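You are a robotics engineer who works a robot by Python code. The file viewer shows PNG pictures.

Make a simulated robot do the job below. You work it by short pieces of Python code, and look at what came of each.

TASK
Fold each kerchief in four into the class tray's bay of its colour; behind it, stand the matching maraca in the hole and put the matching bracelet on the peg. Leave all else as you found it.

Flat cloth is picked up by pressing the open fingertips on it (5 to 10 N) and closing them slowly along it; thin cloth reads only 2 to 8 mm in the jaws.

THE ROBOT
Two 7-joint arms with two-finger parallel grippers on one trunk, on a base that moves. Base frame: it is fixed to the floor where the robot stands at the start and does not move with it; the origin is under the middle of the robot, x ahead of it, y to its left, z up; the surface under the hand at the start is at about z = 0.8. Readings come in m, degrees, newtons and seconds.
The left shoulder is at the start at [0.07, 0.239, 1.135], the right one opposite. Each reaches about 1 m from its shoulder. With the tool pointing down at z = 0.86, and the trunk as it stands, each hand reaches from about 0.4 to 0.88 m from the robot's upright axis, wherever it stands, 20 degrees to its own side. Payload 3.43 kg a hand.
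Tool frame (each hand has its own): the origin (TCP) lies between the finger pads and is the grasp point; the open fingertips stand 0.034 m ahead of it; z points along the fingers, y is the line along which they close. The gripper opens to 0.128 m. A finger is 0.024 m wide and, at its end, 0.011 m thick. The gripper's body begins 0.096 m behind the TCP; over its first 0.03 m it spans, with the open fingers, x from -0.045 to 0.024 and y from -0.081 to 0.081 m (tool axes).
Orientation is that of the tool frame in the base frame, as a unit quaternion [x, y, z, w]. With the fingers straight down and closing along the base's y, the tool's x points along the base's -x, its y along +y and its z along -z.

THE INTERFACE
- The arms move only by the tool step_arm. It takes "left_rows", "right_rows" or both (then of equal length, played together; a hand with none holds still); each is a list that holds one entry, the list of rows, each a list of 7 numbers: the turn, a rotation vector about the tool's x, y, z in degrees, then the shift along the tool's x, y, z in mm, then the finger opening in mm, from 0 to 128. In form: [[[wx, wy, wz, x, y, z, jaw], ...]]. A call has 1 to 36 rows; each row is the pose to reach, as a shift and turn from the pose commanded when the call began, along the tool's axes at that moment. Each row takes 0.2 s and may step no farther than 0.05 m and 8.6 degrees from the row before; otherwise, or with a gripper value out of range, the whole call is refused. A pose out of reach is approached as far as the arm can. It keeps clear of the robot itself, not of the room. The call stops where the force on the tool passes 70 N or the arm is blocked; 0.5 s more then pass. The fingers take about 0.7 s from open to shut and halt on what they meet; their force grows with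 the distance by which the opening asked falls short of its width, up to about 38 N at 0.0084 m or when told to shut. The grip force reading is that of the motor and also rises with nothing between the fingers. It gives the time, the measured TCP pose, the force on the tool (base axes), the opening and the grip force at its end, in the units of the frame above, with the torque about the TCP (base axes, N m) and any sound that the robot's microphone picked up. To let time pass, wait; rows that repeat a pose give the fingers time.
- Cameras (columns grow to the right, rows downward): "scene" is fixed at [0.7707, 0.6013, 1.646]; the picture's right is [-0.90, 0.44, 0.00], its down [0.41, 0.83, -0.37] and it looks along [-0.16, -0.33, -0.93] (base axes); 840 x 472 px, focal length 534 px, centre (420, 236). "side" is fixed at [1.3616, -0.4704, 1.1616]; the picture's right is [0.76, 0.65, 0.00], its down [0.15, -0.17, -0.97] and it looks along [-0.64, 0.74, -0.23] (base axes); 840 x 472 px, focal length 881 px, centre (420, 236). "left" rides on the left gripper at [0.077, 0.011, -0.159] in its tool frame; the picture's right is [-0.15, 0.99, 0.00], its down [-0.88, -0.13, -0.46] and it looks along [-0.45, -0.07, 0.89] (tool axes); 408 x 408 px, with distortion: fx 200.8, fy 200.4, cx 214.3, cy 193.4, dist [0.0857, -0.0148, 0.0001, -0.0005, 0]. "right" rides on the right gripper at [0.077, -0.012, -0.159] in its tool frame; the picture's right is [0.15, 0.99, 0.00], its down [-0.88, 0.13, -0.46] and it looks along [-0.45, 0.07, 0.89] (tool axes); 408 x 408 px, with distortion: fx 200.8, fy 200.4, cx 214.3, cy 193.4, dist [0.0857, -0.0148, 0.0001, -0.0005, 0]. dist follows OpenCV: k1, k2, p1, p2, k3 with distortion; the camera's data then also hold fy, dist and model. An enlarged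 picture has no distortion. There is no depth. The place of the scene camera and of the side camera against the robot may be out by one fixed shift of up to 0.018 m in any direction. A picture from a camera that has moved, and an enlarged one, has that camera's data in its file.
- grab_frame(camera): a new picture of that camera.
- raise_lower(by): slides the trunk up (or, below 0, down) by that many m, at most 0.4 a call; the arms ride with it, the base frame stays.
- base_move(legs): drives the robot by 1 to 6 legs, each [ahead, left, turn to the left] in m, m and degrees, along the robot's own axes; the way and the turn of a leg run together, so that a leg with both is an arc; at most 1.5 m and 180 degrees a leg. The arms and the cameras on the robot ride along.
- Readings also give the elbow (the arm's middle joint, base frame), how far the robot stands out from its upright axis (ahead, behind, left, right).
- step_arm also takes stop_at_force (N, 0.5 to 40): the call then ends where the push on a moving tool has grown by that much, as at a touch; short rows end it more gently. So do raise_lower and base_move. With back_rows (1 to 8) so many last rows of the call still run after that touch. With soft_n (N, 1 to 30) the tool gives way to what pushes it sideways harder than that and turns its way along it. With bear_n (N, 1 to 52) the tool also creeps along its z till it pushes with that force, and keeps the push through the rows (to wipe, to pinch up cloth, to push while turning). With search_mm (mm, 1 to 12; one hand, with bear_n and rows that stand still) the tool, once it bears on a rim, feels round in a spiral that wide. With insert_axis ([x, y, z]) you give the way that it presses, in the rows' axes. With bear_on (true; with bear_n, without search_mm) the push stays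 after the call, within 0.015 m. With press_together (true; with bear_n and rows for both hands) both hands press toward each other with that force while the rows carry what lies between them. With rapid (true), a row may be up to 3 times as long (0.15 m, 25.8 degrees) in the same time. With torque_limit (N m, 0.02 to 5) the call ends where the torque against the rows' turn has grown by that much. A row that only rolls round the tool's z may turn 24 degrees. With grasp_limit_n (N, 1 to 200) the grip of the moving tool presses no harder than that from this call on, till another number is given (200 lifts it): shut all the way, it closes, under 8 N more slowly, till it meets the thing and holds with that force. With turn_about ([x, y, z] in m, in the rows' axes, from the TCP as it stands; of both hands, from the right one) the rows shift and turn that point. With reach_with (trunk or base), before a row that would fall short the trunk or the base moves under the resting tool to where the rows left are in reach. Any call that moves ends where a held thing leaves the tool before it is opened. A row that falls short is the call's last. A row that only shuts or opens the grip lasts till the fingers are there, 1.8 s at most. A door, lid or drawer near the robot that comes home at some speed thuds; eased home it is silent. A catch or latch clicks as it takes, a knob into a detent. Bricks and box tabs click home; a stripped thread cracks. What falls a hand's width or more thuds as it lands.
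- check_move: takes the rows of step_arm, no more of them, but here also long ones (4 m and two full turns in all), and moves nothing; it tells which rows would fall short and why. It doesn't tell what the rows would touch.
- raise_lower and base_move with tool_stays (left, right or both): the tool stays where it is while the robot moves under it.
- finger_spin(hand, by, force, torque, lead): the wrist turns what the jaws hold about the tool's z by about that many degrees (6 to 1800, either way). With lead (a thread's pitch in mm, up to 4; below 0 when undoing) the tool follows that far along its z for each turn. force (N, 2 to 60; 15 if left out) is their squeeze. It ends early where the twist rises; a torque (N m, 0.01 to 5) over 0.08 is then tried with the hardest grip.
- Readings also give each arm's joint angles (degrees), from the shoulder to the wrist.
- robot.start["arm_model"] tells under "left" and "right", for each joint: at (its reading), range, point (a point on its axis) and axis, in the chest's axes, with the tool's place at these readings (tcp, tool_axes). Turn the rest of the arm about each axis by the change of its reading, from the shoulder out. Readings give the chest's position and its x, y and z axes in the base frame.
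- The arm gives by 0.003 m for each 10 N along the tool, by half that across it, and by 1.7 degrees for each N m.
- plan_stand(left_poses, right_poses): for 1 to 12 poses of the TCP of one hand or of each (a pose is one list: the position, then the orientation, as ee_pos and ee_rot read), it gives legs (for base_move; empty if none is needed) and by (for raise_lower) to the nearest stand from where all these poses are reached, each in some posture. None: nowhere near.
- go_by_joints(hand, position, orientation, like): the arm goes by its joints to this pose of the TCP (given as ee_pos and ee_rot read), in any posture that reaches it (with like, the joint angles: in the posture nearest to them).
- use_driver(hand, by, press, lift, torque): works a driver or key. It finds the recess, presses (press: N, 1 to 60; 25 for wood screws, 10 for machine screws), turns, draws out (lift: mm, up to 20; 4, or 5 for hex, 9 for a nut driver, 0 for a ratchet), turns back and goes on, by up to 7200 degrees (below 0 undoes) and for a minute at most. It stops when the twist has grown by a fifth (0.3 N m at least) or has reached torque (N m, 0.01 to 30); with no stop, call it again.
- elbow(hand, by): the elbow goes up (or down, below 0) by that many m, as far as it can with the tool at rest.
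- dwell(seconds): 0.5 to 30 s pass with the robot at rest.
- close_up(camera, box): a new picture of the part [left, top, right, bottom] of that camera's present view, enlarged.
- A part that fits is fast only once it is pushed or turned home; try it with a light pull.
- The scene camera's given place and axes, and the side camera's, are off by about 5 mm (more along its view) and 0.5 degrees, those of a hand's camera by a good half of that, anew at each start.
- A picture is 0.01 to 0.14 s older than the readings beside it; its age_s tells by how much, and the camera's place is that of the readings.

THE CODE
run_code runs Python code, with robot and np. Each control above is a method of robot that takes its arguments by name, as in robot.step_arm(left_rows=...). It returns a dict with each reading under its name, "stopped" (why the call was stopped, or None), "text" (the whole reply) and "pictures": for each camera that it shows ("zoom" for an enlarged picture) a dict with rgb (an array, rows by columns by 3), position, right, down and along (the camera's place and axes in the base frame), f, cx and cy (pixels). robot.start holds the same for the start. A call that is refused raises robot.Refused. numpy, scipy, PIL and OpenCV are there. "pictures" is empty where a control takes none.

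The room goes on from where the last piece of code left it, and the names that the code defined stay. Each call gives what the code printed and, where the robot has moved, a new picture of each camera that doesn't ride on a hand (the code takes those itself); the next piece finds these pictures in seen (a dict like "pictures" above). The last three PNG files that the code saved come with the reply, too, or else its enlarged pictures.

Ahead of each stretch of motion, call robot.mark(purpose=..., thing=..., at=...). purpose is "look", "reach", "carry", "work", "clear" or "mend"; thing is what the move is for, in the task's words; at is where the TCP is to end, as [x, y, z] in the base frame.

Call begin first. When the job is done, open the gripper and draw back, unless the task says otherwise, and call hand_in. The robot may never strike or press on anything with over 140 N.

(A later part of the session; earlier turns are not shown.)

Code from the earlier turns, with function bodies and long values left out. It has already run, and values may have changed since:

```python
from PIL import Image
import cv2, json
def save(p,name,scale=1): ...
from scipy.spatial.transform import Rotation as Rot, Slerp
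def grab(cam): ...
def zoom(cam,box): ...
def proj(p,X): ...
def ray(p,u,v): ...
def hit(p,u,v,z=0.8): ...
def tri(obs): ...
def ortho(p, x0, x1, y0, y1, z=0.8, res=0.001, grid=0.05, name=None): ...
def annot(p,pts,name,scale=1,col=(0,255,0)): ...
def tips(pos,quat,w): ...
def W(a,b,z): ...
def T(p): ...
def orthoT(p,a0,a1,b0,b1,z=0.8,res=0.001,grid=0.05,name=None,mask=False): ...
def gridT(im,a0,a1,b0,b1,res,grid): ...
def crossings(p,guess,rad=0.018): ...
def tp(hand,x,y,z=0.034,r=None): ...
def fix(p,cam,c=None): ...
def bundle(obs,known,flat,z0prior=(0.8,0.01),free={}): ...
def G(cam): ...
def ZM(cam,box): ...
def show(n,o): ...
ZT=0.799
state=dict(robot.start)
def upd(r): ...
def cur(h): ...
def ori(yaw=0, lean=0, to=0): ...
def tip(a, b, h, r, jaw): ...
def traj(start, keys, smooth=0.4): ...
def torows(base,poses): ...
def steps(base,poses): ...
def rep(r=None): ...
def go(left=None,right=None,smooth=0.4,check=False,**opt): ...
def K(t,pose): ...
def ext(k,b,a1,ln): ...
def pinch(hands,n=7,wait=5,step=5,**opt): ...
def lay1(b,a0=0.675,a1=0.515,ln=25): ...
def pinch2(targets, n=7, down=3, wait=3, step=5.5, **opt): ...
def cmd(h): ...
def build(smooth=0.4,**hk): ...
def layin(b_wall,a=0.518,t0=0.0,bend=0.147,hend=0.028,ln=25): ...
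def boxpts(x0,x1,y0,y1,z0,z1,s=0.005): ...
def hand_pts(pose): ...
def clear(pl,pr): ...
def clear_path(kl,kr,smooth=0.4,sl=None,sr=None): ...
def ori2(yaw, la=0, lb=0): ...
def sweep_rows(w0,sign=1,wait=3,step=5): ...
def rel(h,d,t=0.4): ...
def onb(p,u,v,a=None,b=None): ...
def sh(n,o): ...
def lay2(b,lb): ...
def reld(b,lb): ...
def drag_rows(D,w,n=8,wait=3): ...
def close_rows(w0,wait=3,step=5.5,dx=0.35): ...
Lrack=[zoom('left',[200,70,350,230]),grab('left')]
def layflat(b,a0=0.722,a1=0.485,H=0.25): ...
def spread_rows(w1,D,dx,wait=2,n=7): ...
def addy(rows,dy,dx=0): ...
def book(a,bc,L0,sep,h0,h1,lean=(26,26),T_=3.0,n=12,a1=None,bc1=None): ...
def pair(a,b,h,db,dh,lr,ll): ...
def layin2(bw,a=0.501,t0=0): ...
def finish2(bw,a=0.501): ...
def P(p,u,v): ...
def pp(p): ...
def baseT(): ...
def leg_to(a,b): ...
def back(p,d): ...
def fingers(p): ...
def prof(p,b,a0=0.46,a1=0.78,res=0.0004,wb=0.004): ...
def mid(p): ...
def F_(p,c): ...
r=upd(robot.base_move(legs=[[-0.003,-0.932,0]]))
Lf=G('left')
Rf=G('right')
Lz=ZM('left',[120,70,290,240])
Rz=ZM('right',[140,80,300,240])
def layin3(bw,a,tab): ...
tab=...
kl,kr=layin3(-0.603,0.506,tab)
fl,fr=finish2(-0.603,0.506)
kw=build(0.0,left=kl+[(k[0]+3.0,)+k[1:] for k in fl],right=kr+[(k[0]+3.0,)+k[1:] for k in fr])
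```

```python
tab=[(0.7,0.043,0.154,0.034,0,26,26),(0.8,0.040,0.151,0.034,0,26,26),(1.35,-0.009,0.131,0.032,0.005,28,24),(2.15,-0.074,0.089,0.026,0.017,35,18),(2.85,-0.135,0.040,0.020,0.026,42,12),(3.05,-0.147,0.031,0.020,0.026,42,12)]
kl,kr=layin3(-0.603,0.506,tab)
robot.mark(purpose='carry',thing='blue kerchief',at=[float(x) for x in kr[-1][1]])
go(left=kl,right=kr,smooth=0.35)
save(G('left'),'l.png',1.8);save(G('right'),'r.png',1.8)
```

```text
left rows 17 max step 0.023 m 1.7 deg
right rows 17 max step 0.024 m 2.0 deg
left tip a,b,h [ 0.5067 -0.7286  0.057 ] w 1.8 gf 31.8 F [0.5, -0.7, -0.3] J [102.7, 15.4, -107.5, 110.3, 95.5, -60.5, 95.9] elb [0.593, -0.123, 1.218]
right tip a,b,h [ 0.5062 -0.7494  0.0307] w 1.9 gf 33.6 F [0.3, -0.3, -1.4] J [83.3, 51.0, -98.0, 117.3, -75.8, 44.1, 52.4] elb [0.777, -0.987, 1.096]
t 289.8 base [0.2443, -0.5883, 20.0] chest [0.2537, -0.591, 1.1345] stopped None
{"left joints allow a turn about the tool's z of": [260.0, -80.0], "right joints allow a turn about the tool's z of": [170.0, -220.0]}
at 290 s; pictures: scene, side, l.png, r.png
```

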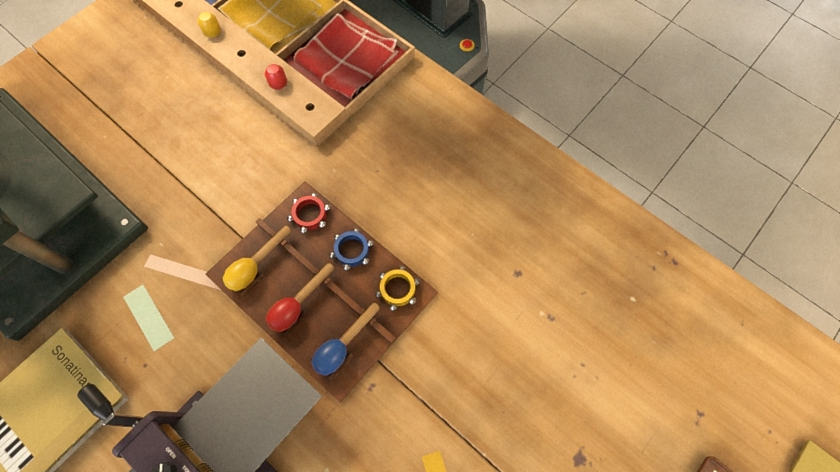

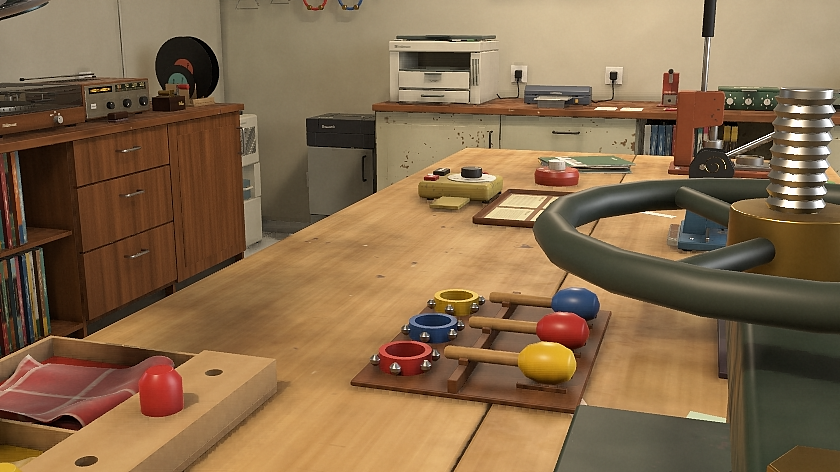

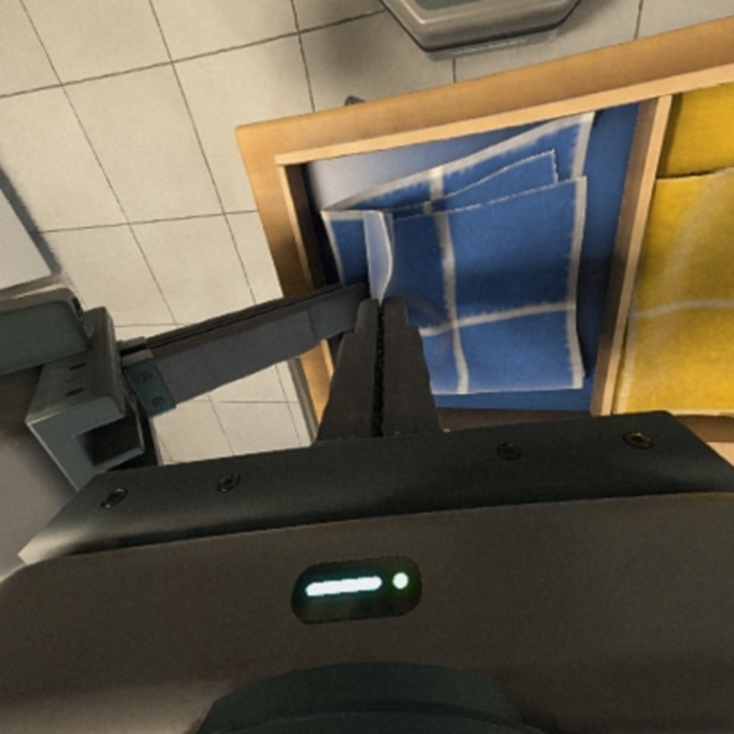

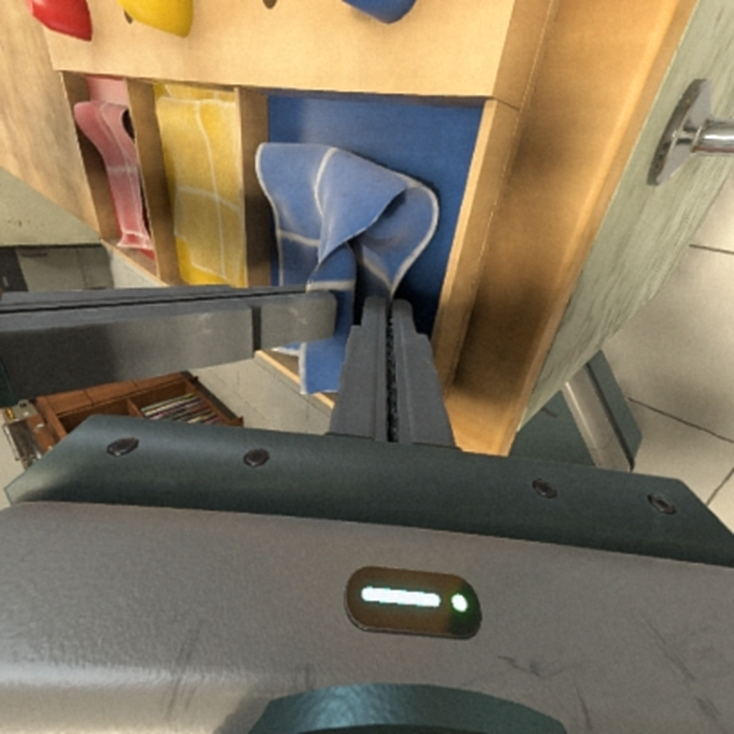

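```python
Lz=ZM('left',[160,40,380,260]);Rz=ZM('right',[120,50,300,230]);save(Lz,'l.png',2);save(Rz,'r.png',2)
orthoT(Lz,0.40,0.64,-0.80,-0.57,z=ZT+0.011,res=0.0003,grid=0.02,name='o1.png')
```

```text
at 290 s; pictures: l.png, r.png, o1.png
```

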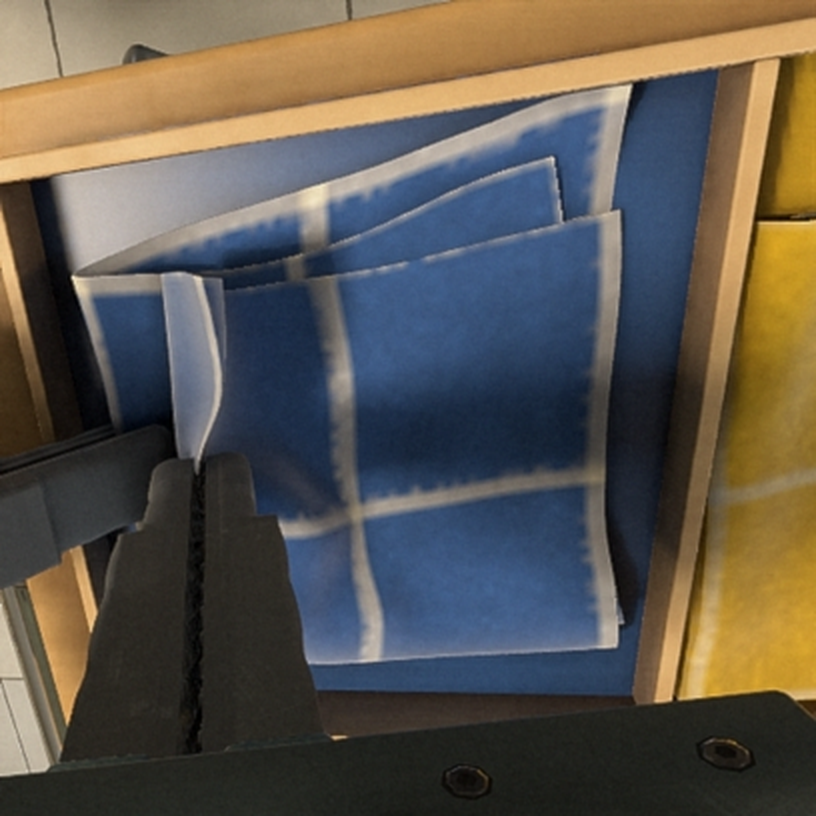

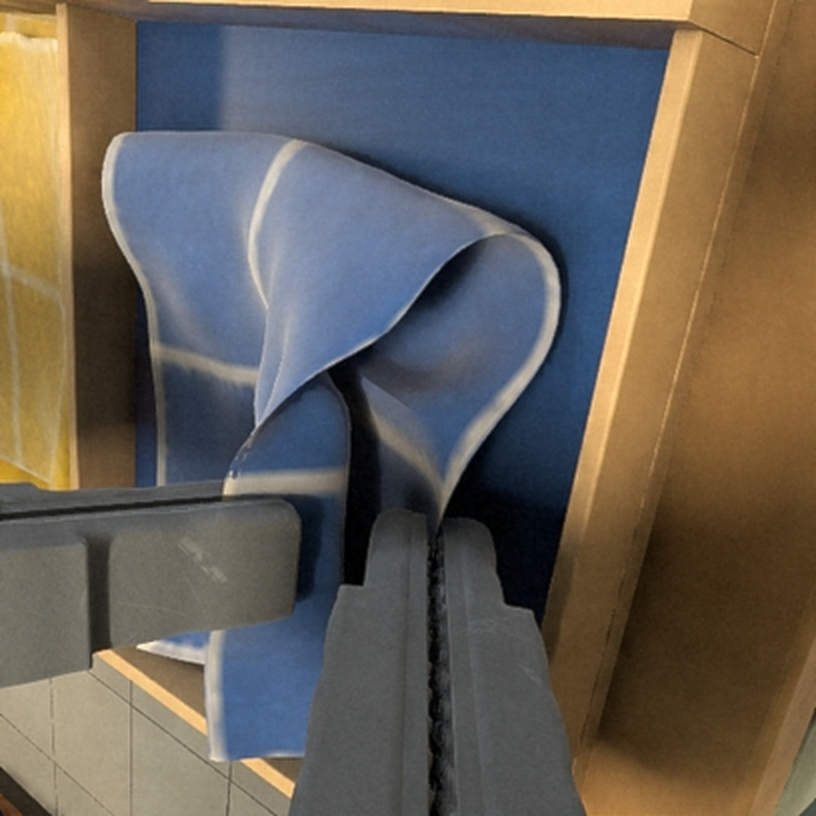

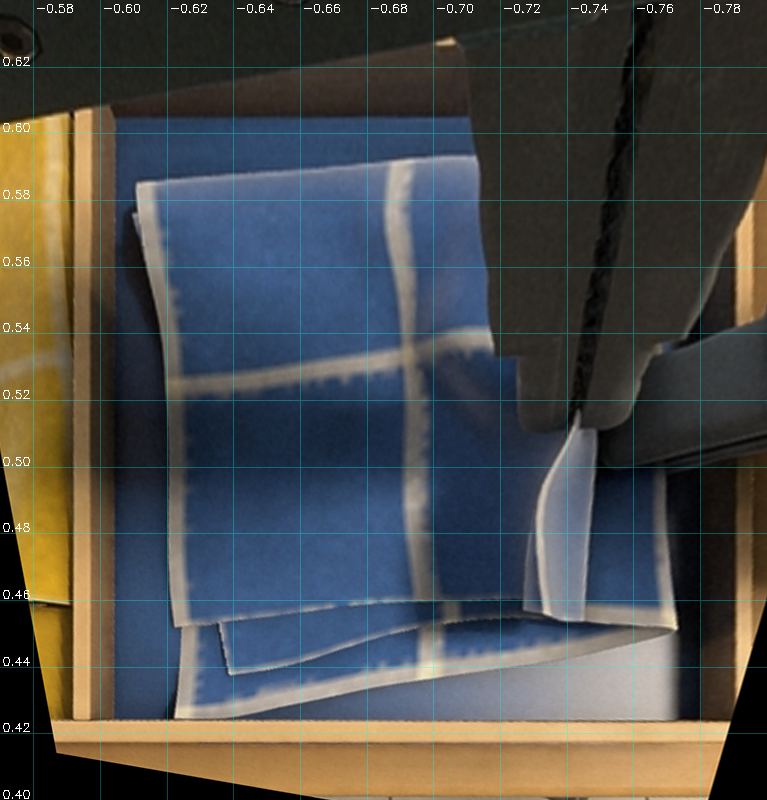

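```python
fl,fr=finish2(-0.603,0.506)
fl=[K(0.8,tip(0.505,-0.732,0.057,ori(0,12,90),0)),K(2.3,tip(0.503,-0.752,0.034,ori(0,25,-90),0))]
clear_path(fl,fr)
kw=build(0.4,left=fl,right=fr);c=robot.check_move(**kw)['text'];print(c)
if 'every row' in c:
    robot.mark(purpose='work',thing='blue kerchief',at=[float(x) for x in fl[-1][1]])
    go(left=fl,right=fr)
    Lz=ZM('left',[160,40,380,260]);save(Lz,'l.png',2);save(G('right'),'r.png',1.8)
    orthoT(Lz,0.40,0.64,-0.80,-0.57,z=ZT+0.011,res=0.0003,grid=0.02,name='o1.png')
```

```text
min clearance fingers 0.008 (row 3) bodies 0.031 (row 1)
left rows 14 max step 0.006 m 4.9 deg
right rows 14 max step 0.028 m 2.4 deg
every row is in reach
left rows 14 max step 0.006 m 4.9 deg
right rows 14 max step 0.028 m 2.4 deg
left tip a,b,h [ 0.5025 -0.7518  0.0334] w 1.8 gf 32.1 F [-0.1, 1.4, 1.1] J [103.9, -13.7, -116.1, 82.2, 109.6, -89.0, 91.1] elb [0.654, -0.328, 1.218]
right tip a,b,h [ 0.5161 -0.9808  0.1253] w 30.2 gf 0.2 F [-0.4, 0.5, -1.2] J [98.7, 67.3, -95.3, 109.0, -66.1, 75.8, 36.4] elb [0.708, -1.087, 1.161]
t 293.2 base [0.2443, -0.5883, 20.0] chest [0.254, -0.5925, 1.1338] stopped None
{"left joints allow a turn about the tool's z of": [260.0, -90.0], "right joints allow a turn about the tool's z of": [140.0, -210.0]}
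at 293 s; pictures: scene, side, l.png, r.png, o1.png
```

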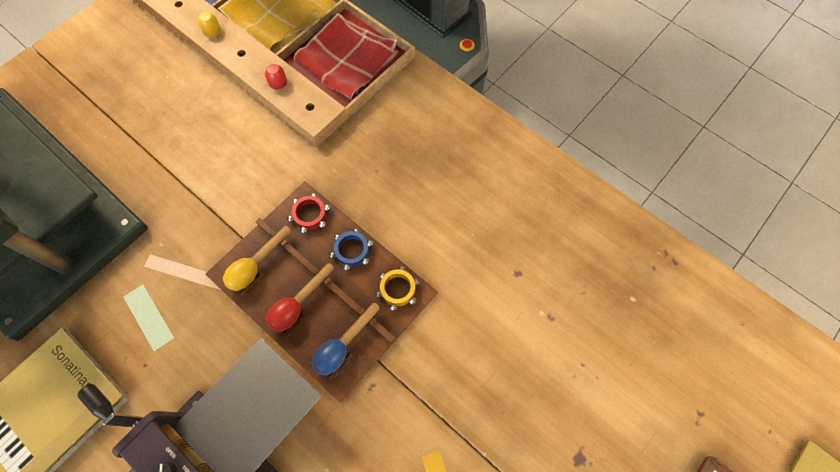

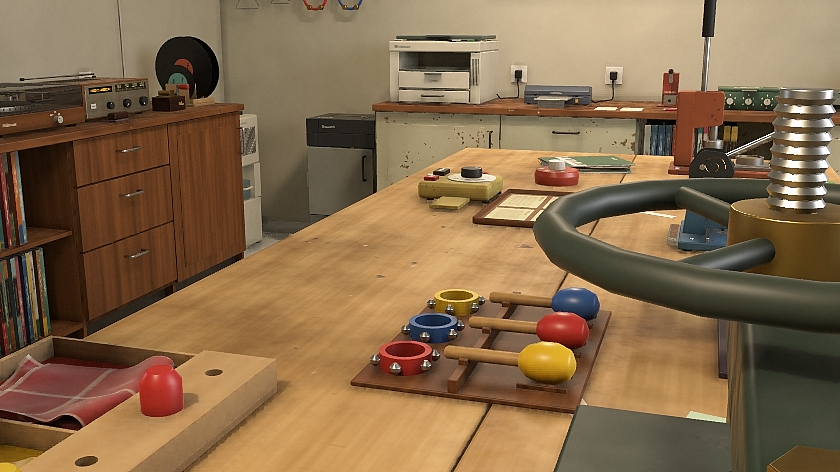

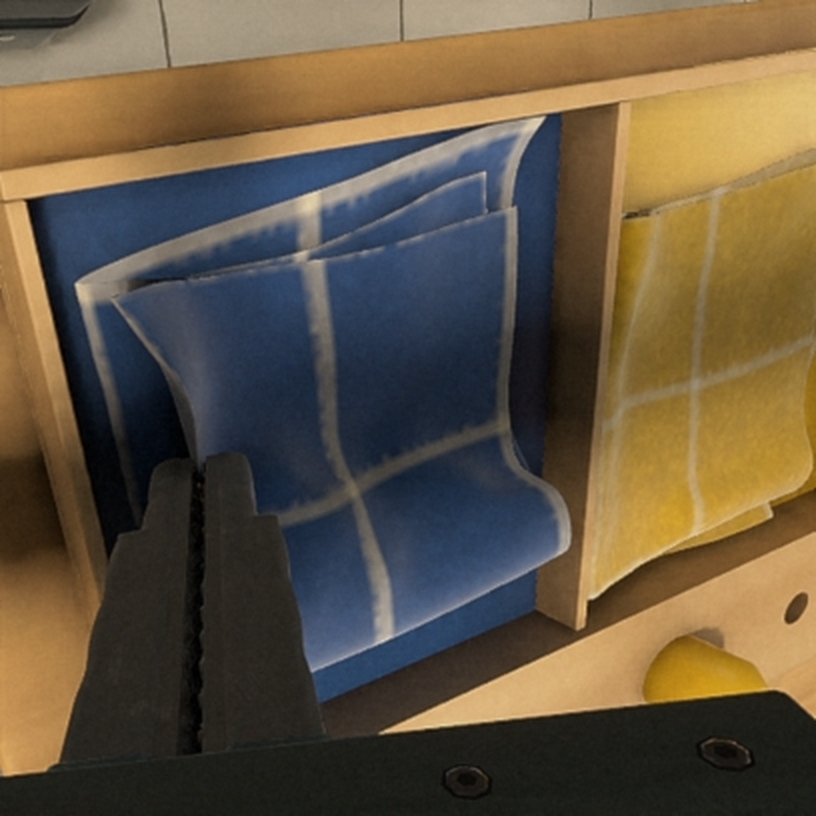

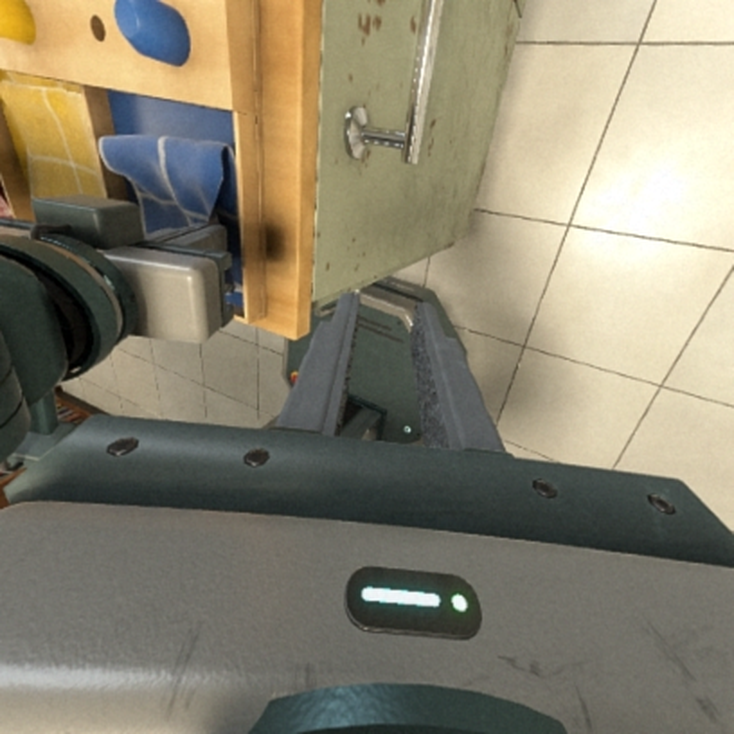

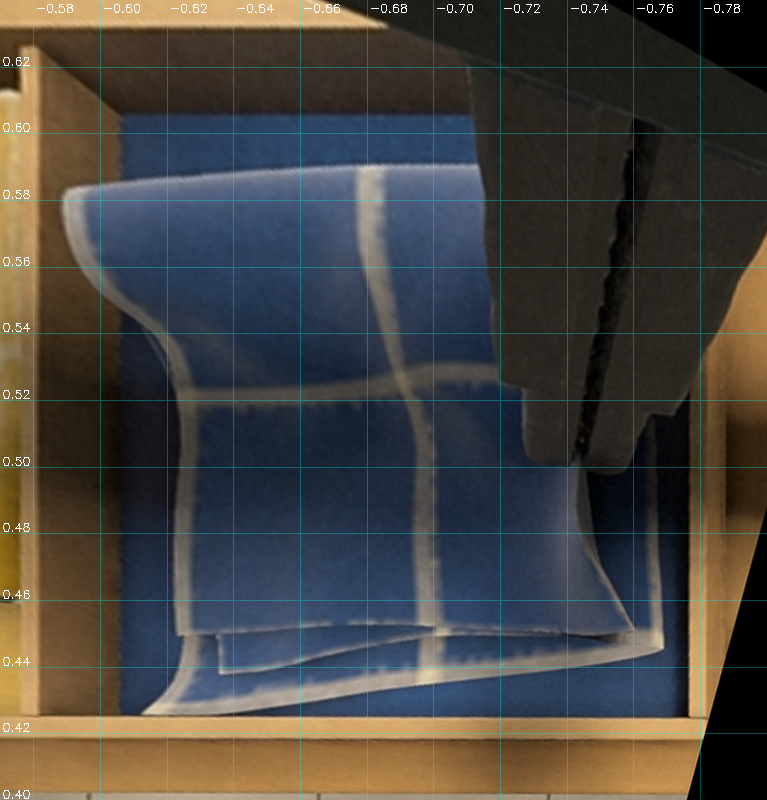

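```python
Rz=ZM('right',[30,30,150,150]);save(Rz,'r.png',2)
Rbp=ZM('right',[20,0,130,60])
for (u,v) in [(570,530),(560,495),(520,460),(505,425),(566,550)]: print((u,v),onb(Lz,u/2,v/2,b=-0.624))
zd=ZM('side',[0,320,200,432]);save(zd,'zd.png',1.3)
```

```text
(570, 530) [ 0.5521 -0.624   0.0409]
(560, 495) [ 0.5407 -0.624   0.0357]
(520, 460) [ 0.5328 -0.624   0.0172]
(505, 425) [ 0.5214 -0.624   0.0096]
(566, 550) [ 0.5603 -0.624   0.0398]
at 293 s; pictures: r.png, zd.png
```

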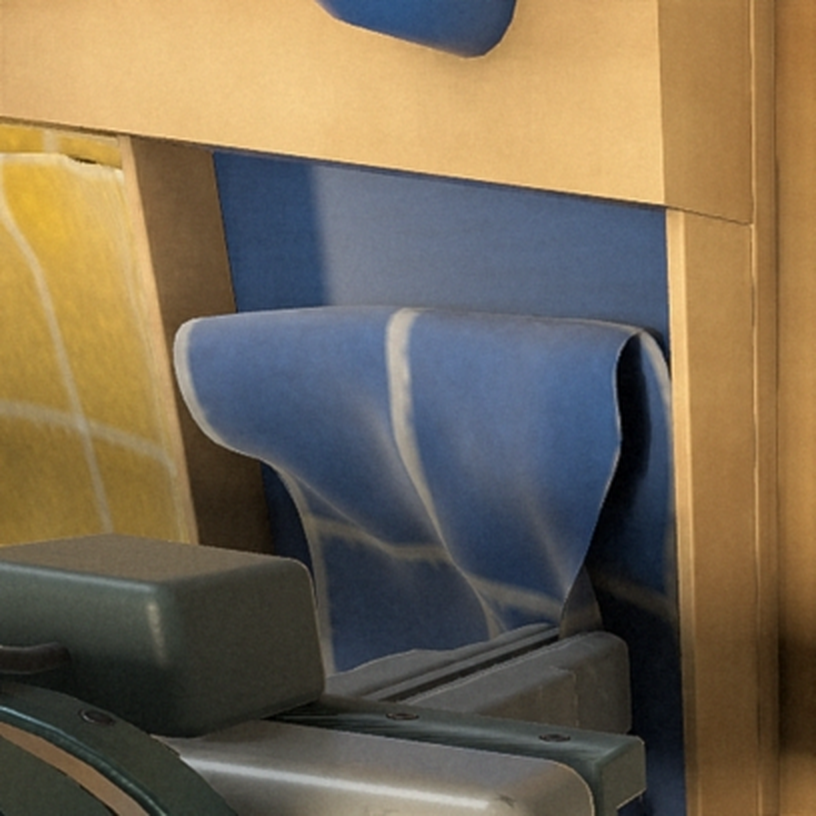

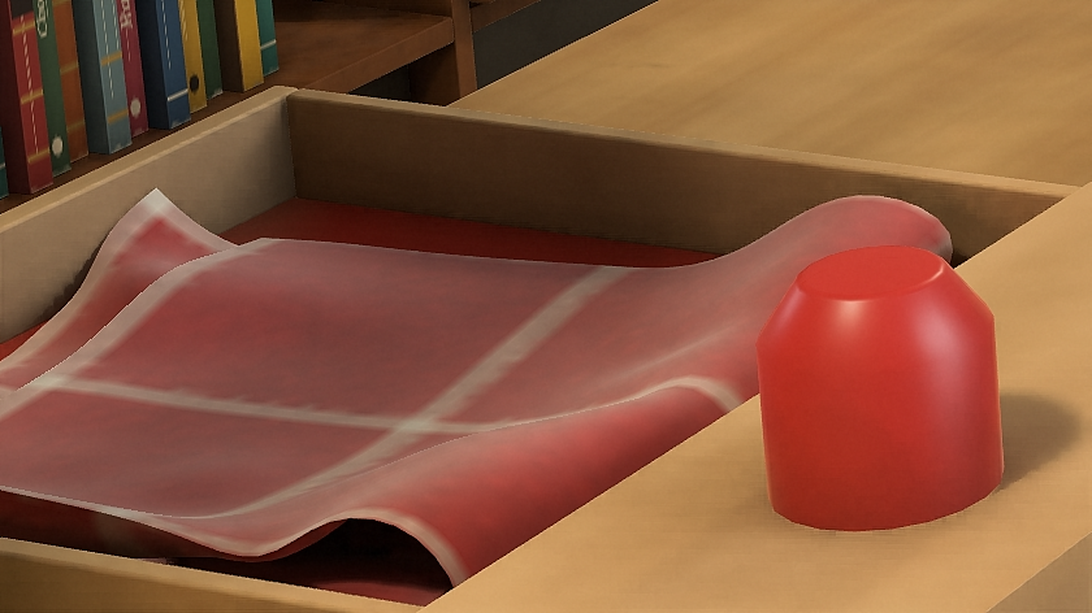

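```python
p0=cmd('left');r25=p0[1]
pb=(p0[0]-r25.apply([0,0,0.045]),r25,16)
kl=[K(0.3,(p0[0]-r25.apply([0,0,0.001]),r25,16)),K(0.9,pb),K(2.0,tip(0.53,-0.70,0.14,ori(-10),40))]
clear_path(kl,None)
kw=build(0.3,left=kl);c=robot.check_move(**kw)['text'];print(c)
if 'every row' in c:
    robot.mark(purpose='clear',thing='blue kerchief',at=[float(x) for x in kl[-1][1]])
    go(left=kl,smooth=0.3)
    Lf=G('left');save(Lf,'l.png',2);Rz=ZM('right',[20,0,180,160]);save(Rz,'r.png',2)
    orthoT(Lf,0.40,0.70,-0.82,-0.40,z=ZT+0.011,res=0.0005,grid=0.02,name='o1.png')
```

```text
min clearance fingers 0.118 (row 5) bodies 0.043 (row 4)
left rows 12 max step 0.021 m 4.9 deg
every row is in reach
left rows 12 max step 0.021 m 4.9 deg
left tip a,b,h [ 0.5302 -0.7009  0.1407] w 39.7 gf 0.0 F [0.8, -0.1, -0.2] J [109.9, 12.2, -103.1, 101.8, 107.4, -78.0, 78.4] elb [0.591, -0.15, 1.273]
right tip a,b,h [ 0.5159 -0.9817  0.1252] w 30.2 gf 0.1 F [-0.3, 0.5, -1.3] J [98.6, 67.5, -95.3, 108.9, -66.1, 75.8, 36.2] elb [0.708, -1.087, 1.161]
t 296.1 base [0.2443, -0.5883, 20.0] chest [0.2538, -0.5919, 1.1348] stopped None
{"left joints allow a turn about the tool's z of": [250.0, -130.0]}
at 296 s; pictures: scene, side, l.png, r.png, o1.png
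```

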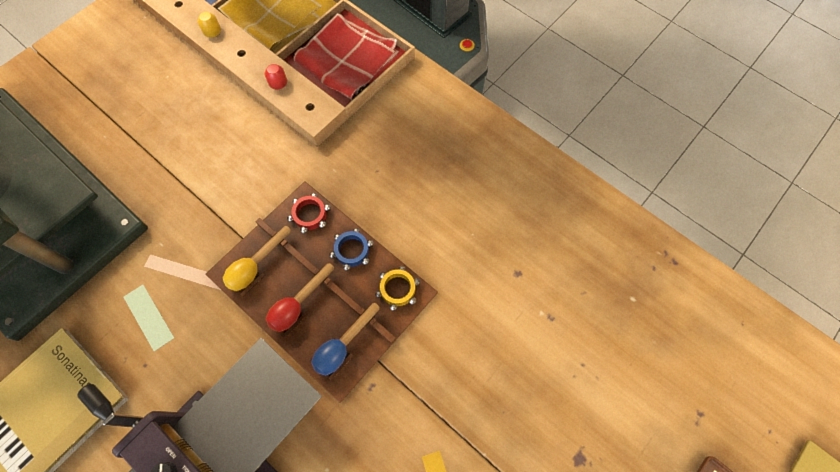

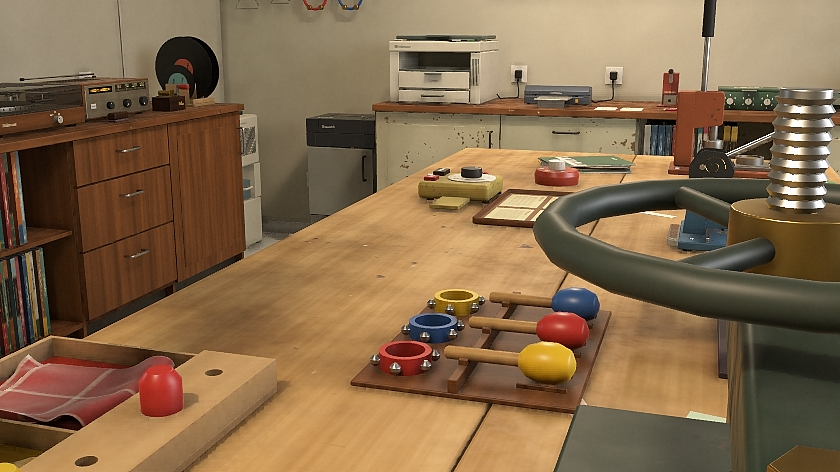

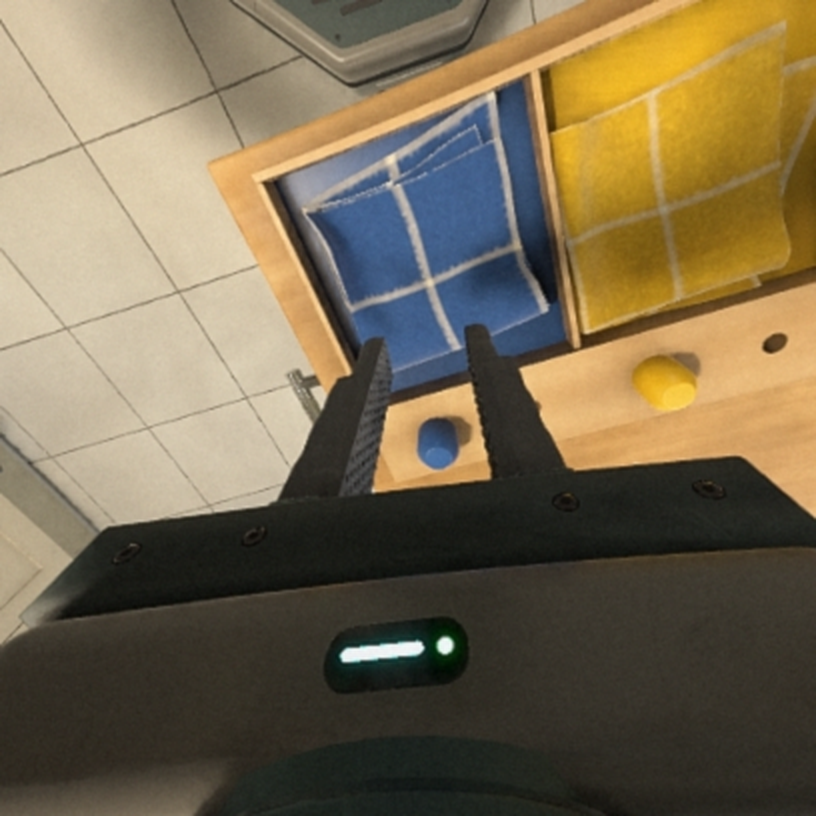

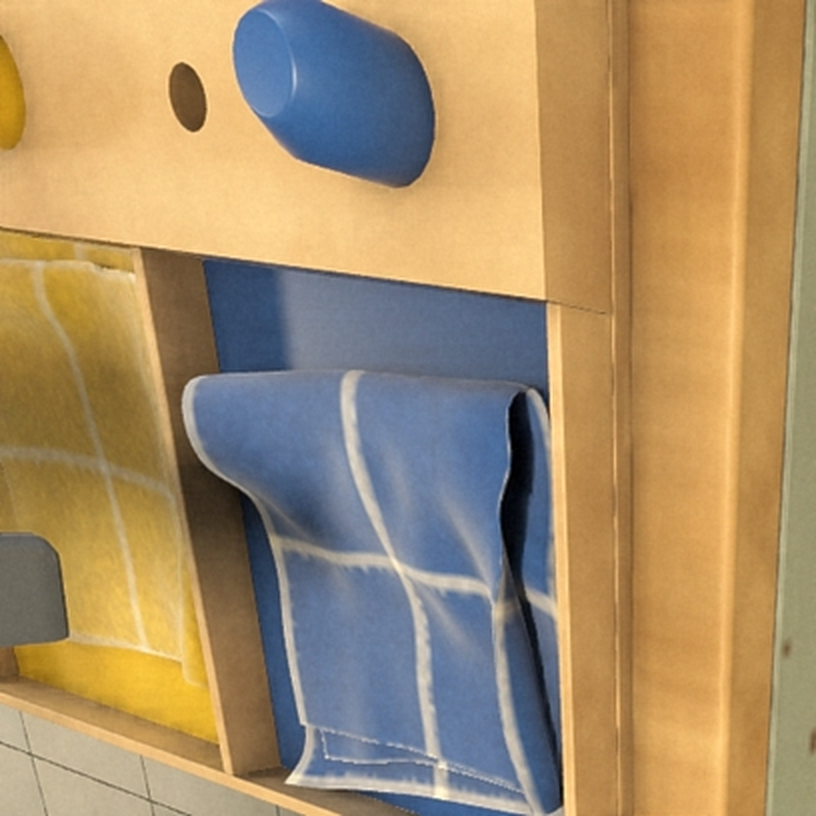

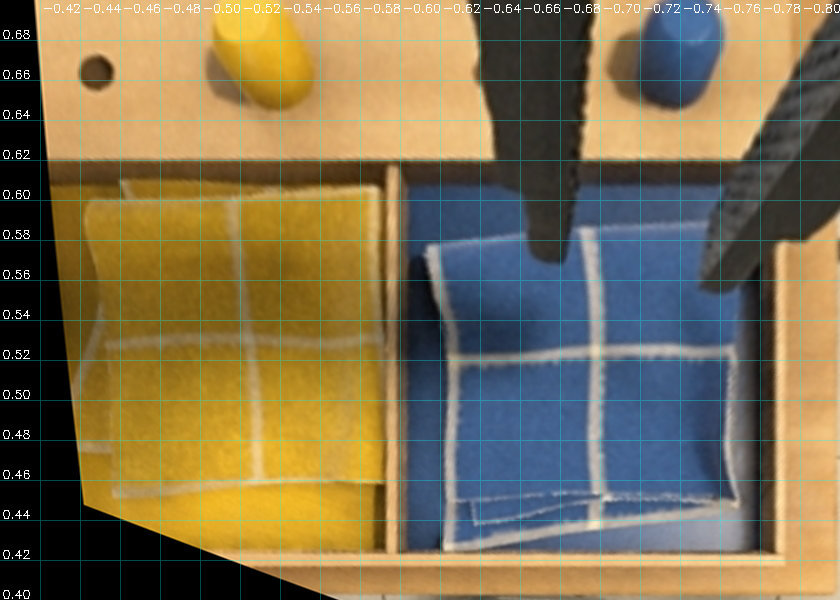

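```python
Lz=ZM('left',[210,80,310,180])
im=cv2.resize(Lz['rgb'],None,fx=2,fy=2,interpolation=cv2.INTER_CUBIC)
for b,col in((-0.616,(255,0,0)),(-0.622,(0,255,0)),(-0.628,(255,0,255))):
    pts=[onb(Rz,u/2,v/2,b=b) for u,v in[(196,378),(184,405),(200,460),(248,492),(272,545),(286,640)]]
    print(b,[tuple(p[[0,2]]) for p in pts])
    for q in proj(Lz,[W(p[0],p[1],p[2]+ZT) for p in pts]): cv2.drawMarker(im,(int(q[0]*2),int(q[1]*2)),col,cv2.MARKER_CROSS,9,1)
Image.fromarray(im).save('l.png')
print('red',onb(zd,870/1.3,197/1.3,b=-0.255),onb(zd,360/1.3,512/1.3,b=-0.40))
```

```text
-0.616 [(np.float64(0.5717), np.float64(0.0238)), (np.float64(0.5628), np.float64(0.0294)), (np.float64(0.5453), np.float64(0.0271)), (np.float64(0.5351), np.float64(0.0112)), (np.float64(0.5163), np.float64(0.0049)), (np.float64(0.4803), np.float64(0.0047))]
-0.622 [(np.float64(0.572), np.float64(0.0276)), (np.float64(0.5632), np.float64(0.0332)), (np.float64(0.546), np.float64(0.0309)), (np.float64(0.5359), np.float64(0.0153)), (np.float64(0.5173), np.float64(0.009)), (np.float64(0.4818), np.float64(0.0088))]
-0.628 [(np.float64(0.5722), np.float64(0.0314)), (np.float64(0.5635), np.float64(0.037)), (np.float64(0.5466), np.float64(0.0346)), (np.float64(0.5367), np.float64(0.0193)), (np.float64(0.5184), np.float64(0.0131)), (np.float64(0.4833), np.float64(0.0129))]
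red [ 0.5744 -0.255   0.035 ] [ 0.5805 -0.4     0.0372]
at 296 s; pictures: l.png
```

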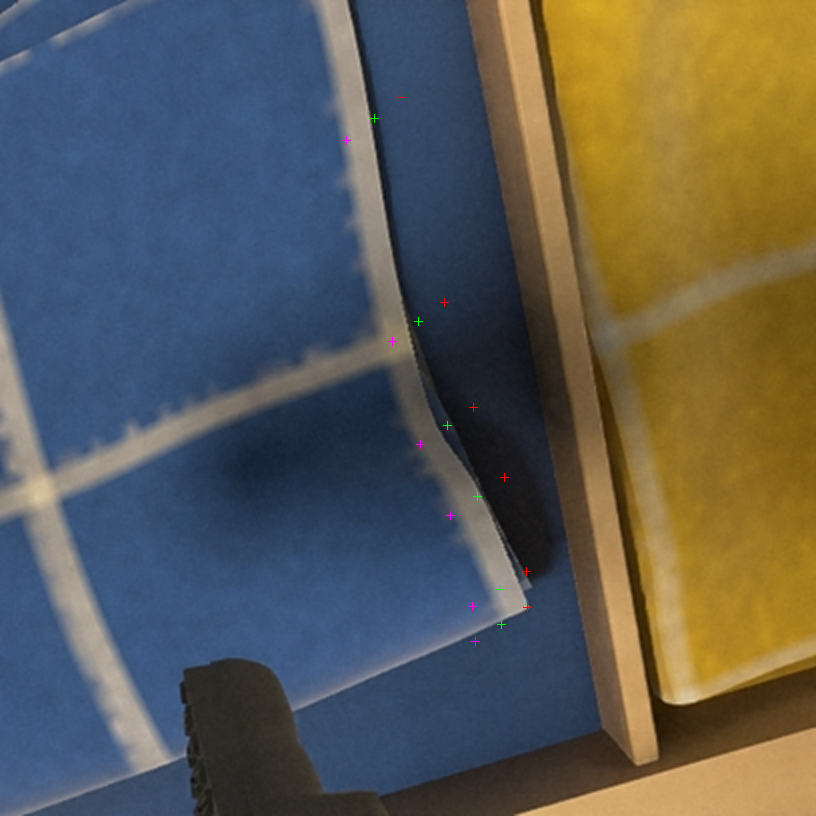

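```python
s=G('scene')
def toRobot(p,pose):
    x,y,hd=pose;R=Rot.from_euler('z',-hd,degrees=True);q=dict(p)
    q['position']=R.apply(np.array(p['position'])-[x,y,0])
    for k in('right','down','along'): q[k]=R.apply(p[k])
    return q
s1=toRobot(s,(-0.0634,0.2844,20.0));s2=toRobot(s,(0.1094,-0.26,19.9));s3=toRobot(s,(0.2443,-0.5883,20))
print(tri([(s1,596,142.5),(s2,461.5,35)]))
print(tri([(s1,711,229),(s2,557.5,106),(s3,466.5,45)]))
Lr=toRobot(G('left'),state['robot x, y, heading']);Rr=toRobot(G('right'),state['robot x, y, heading'])
def orthoR(p,z,res=0.001,x0=-0.4,x1=0.5,y0=-0.4,y1=0.4):
    xs=np.arange(x1,x0,-res);ys=np.arange(y1,y0,-res);XX,YY=np.meshgrid(xs,ys,indexing='ij')
    uv=proj(p,np.stack([XX.ravel(),YY.ravel(),np.full(XX.size,z)],1)).astype(np.float32)
    im=np.ascontiguousarray(cv2.remap(p['rgb'],uv[:,0].reshape(XX.shape),uv[:,1].reshape(XX.shape),cv2.INTER_CUBIC))
    for x in np.arange(-0.3,0.5,0.1):
        r_=int((x1-x)/res);cv2.line(im,(0,r_),(im.shape[1],r_),(0,255,200),1);cv2.putText(im,'%.1f'%x,(2,r_-2),0,0.4,(255,255,255),1)
    for y in np.arange(-0.3,0.4,0.1):
        c_=int((y1-y)/res);cv2.line(im,(c_,0),(c_,im.shape[0]),(0,255,200),1);cv2.putText(im,'%.1f'%y,(c_+2,12),0,0.4,(255,255,255),1)
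    return im
Image.fromarray(np.hstack([orthoR(Lr,0.15,0.0015),orthoR(Rr,0.15,0.0015),orthoR(s3,0.15,0.0015)])).save('base.png')
save(G('right'),'r.png',2)
```

```text
(array([-0.08581232, -0.20490933,  0.25218966]), [0.0009, 0.0009])
(array([-0.07345788,  0.19967884,  0.26661118]), [0.0019, 0.0043, 0.0038])
at 296 s; pictures: base.png, r.png
```

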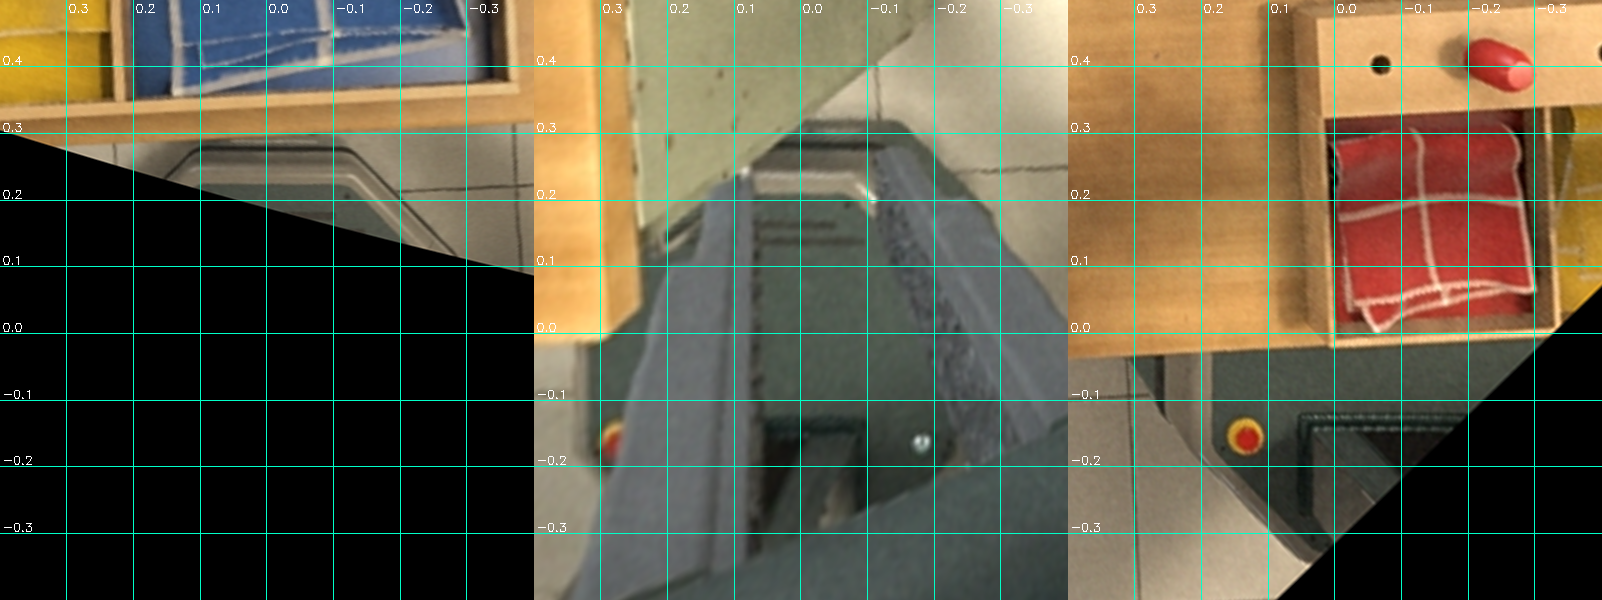

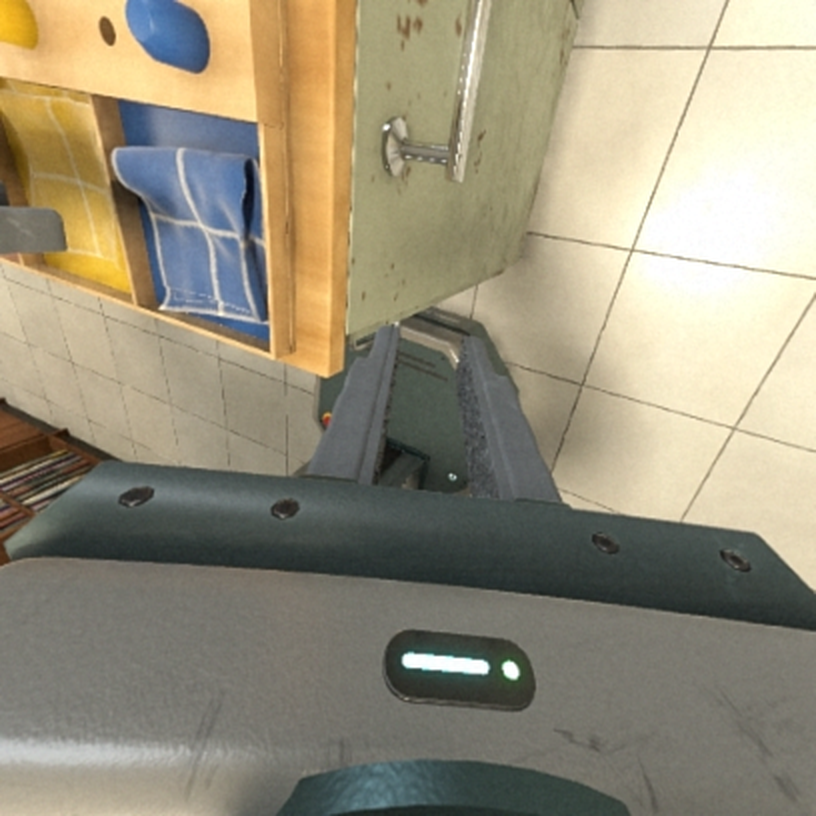

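```python
zs=ZM('scene',[200,175,445,410]);zd=ZM('side',[340,265,620,422])
save(zs,'zs.png',1.6);save(zd,'zd.png',1.6)
Lr=F_(Lrack,'left');print(T(Lr['position']),Lr['f'])
orthoT(zs,0.74,1.0,-0.2,0.13,z=0.827,res=0.00035,grid=0.02,name='o1.png')
```

```text
Traceback (most recent call last):
  File "code120", line 3, in <module>
    Lr=F_(Lrack,'left');print(T(Lr['position']),Lr['f'])
  File "code109", line 2, in F_
    def F_(p,c): return p if 'cam' in p else fix(p,c)
                                             ~~~^^^^^
  File "code9", line 10, in fix
    M=np.stack([p['right'],p['down'],p['along']],1).astype(float)
                ~^^^^^^^^^
TypeError: list indices must be integers or slices, not str
at 296 s; pictures: zs.png, zd.png
```

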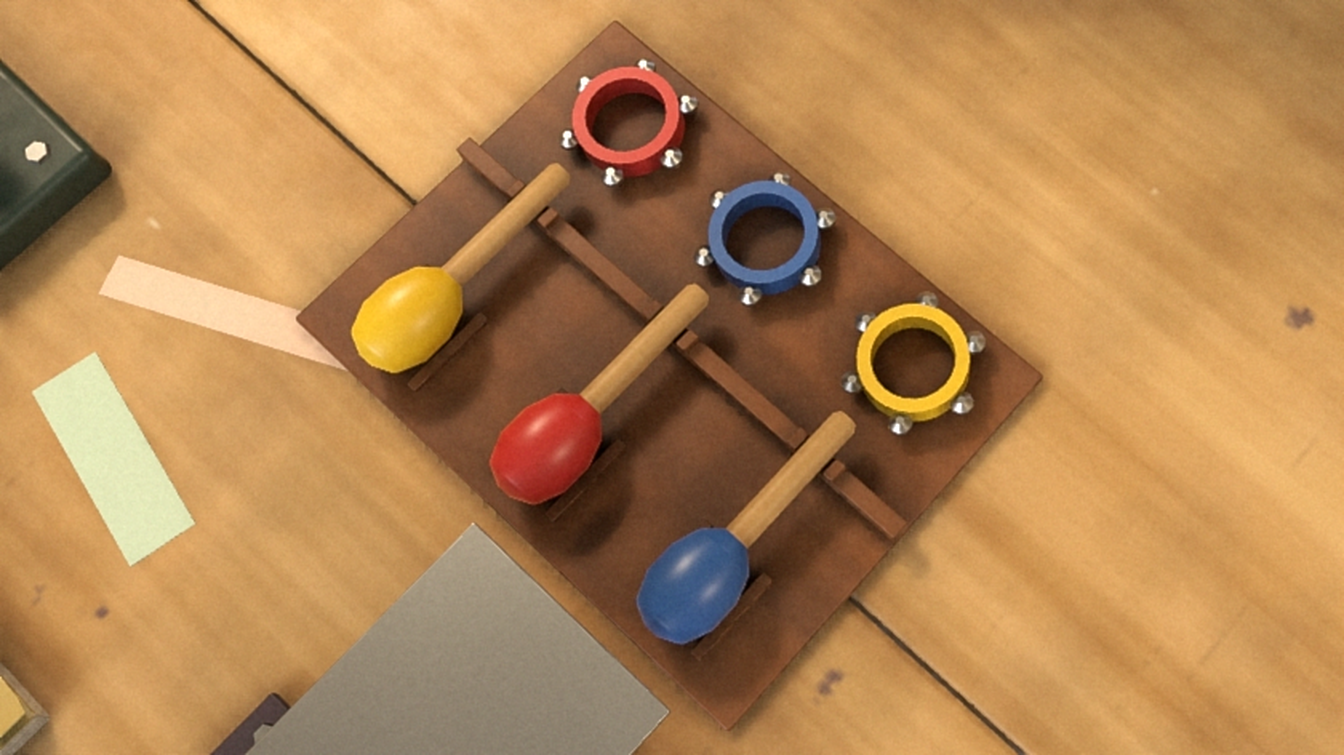

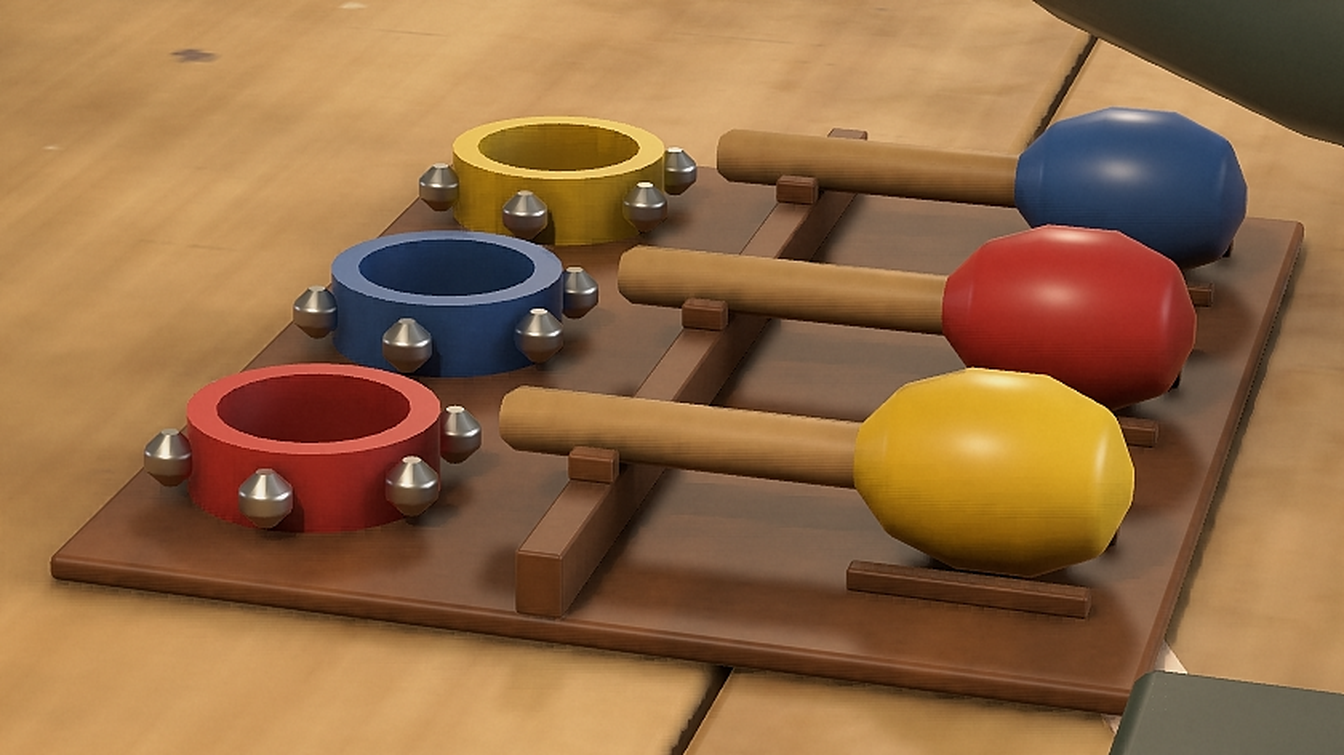

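```python
k=1/1.6
def P(p,u,v): return (p,u*k,v*k)
for n,s_,d_ in [('Yhead',(407,319),(994,471)),('Rhead',(546,448),(1070,315)),('Bhead',(693,585),(1131,185)),
                ('Yend',(562,169),(510,417)),('Rend',(701,290),(627,274)),('Bend',(847,417),(724,153)),
                ('Yjunc',(450,276),(868,456)),('Rjunc',(588,403),(955,305)),('Bjunc',(735,537),(1025,181)),
                ('redring',(626,115),(314,408)),('bluering',(762,230),(447,267)),('yelring',(913,356),(558,147)),
                ('railtopR',(464,146),(540,553)),('platecorner',(616,22),(52,560)),('headrail',(415,385),(0,0))][:-1]:
    sh(n,[P(zs,*s_),P(zd,*d_)])
print(len(Lrack),[ (T(p['position']).round(3),p['f']) for p in Lrack])
orthoT(zs,0.74,1.0,-0.2,0.13,z=0.827,res=0.00035,grid=0.02,name='o1.png')
Image.fromarray(np.hstack([p['rgb'] for p in Lrack])).resize((408*len(Lrack)*3//2,612)).save('old.png')
```

```text
Yhead [ 0.9452 -0.1372  0.0285] [0.0004, 0.0004]
Rhead [ 0.9451 -0.0368  0.029 ] [0.0002, 0.0002]
Bhead [0.9449 0.0633 0.0297] [0.0003, 0.0003]
Yend [ 0.839  -0.1376  0.0283] [0.0007, 0.0007]
Rend [ 0.8388 -0.0371  0.0278] [0.0007, 0.0007]
Bend [0.8386 0.0628 0.0282] [0.0007, 0.0007]
Yjunc [ 0.9171 -0.1375  0.0288] [0.0011, 0.0011]
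Rjunc [ 0.9173 -0.0375  0.0288] [0.001, 0.001]
Bjunc [0.9169 0.0624 0.0284] [0.001, 0.001]
redring [ 0.7945 -0.1365  0.0245] [0.0001, 0.0001]
bluering [ 0.7944 -0.0375  0.0249] [0.0003, 0.0003]
yelring [0.7934 0.0655 0.0245] [0.0004, 0.0004]
railtopR [ 0.8617 -0.19    0.0204] [0.0003, 0.0003]
platecorner [ 0.7545 -0.1903  0.005 ] [0.0003, 0.0003]
2 [(array([0.719, 0.149, 1.266]), 522.4), (array([0.719, 0.149, 1.266]), 200.8)]
at 296 s; pictures: o1.png, old.png
```

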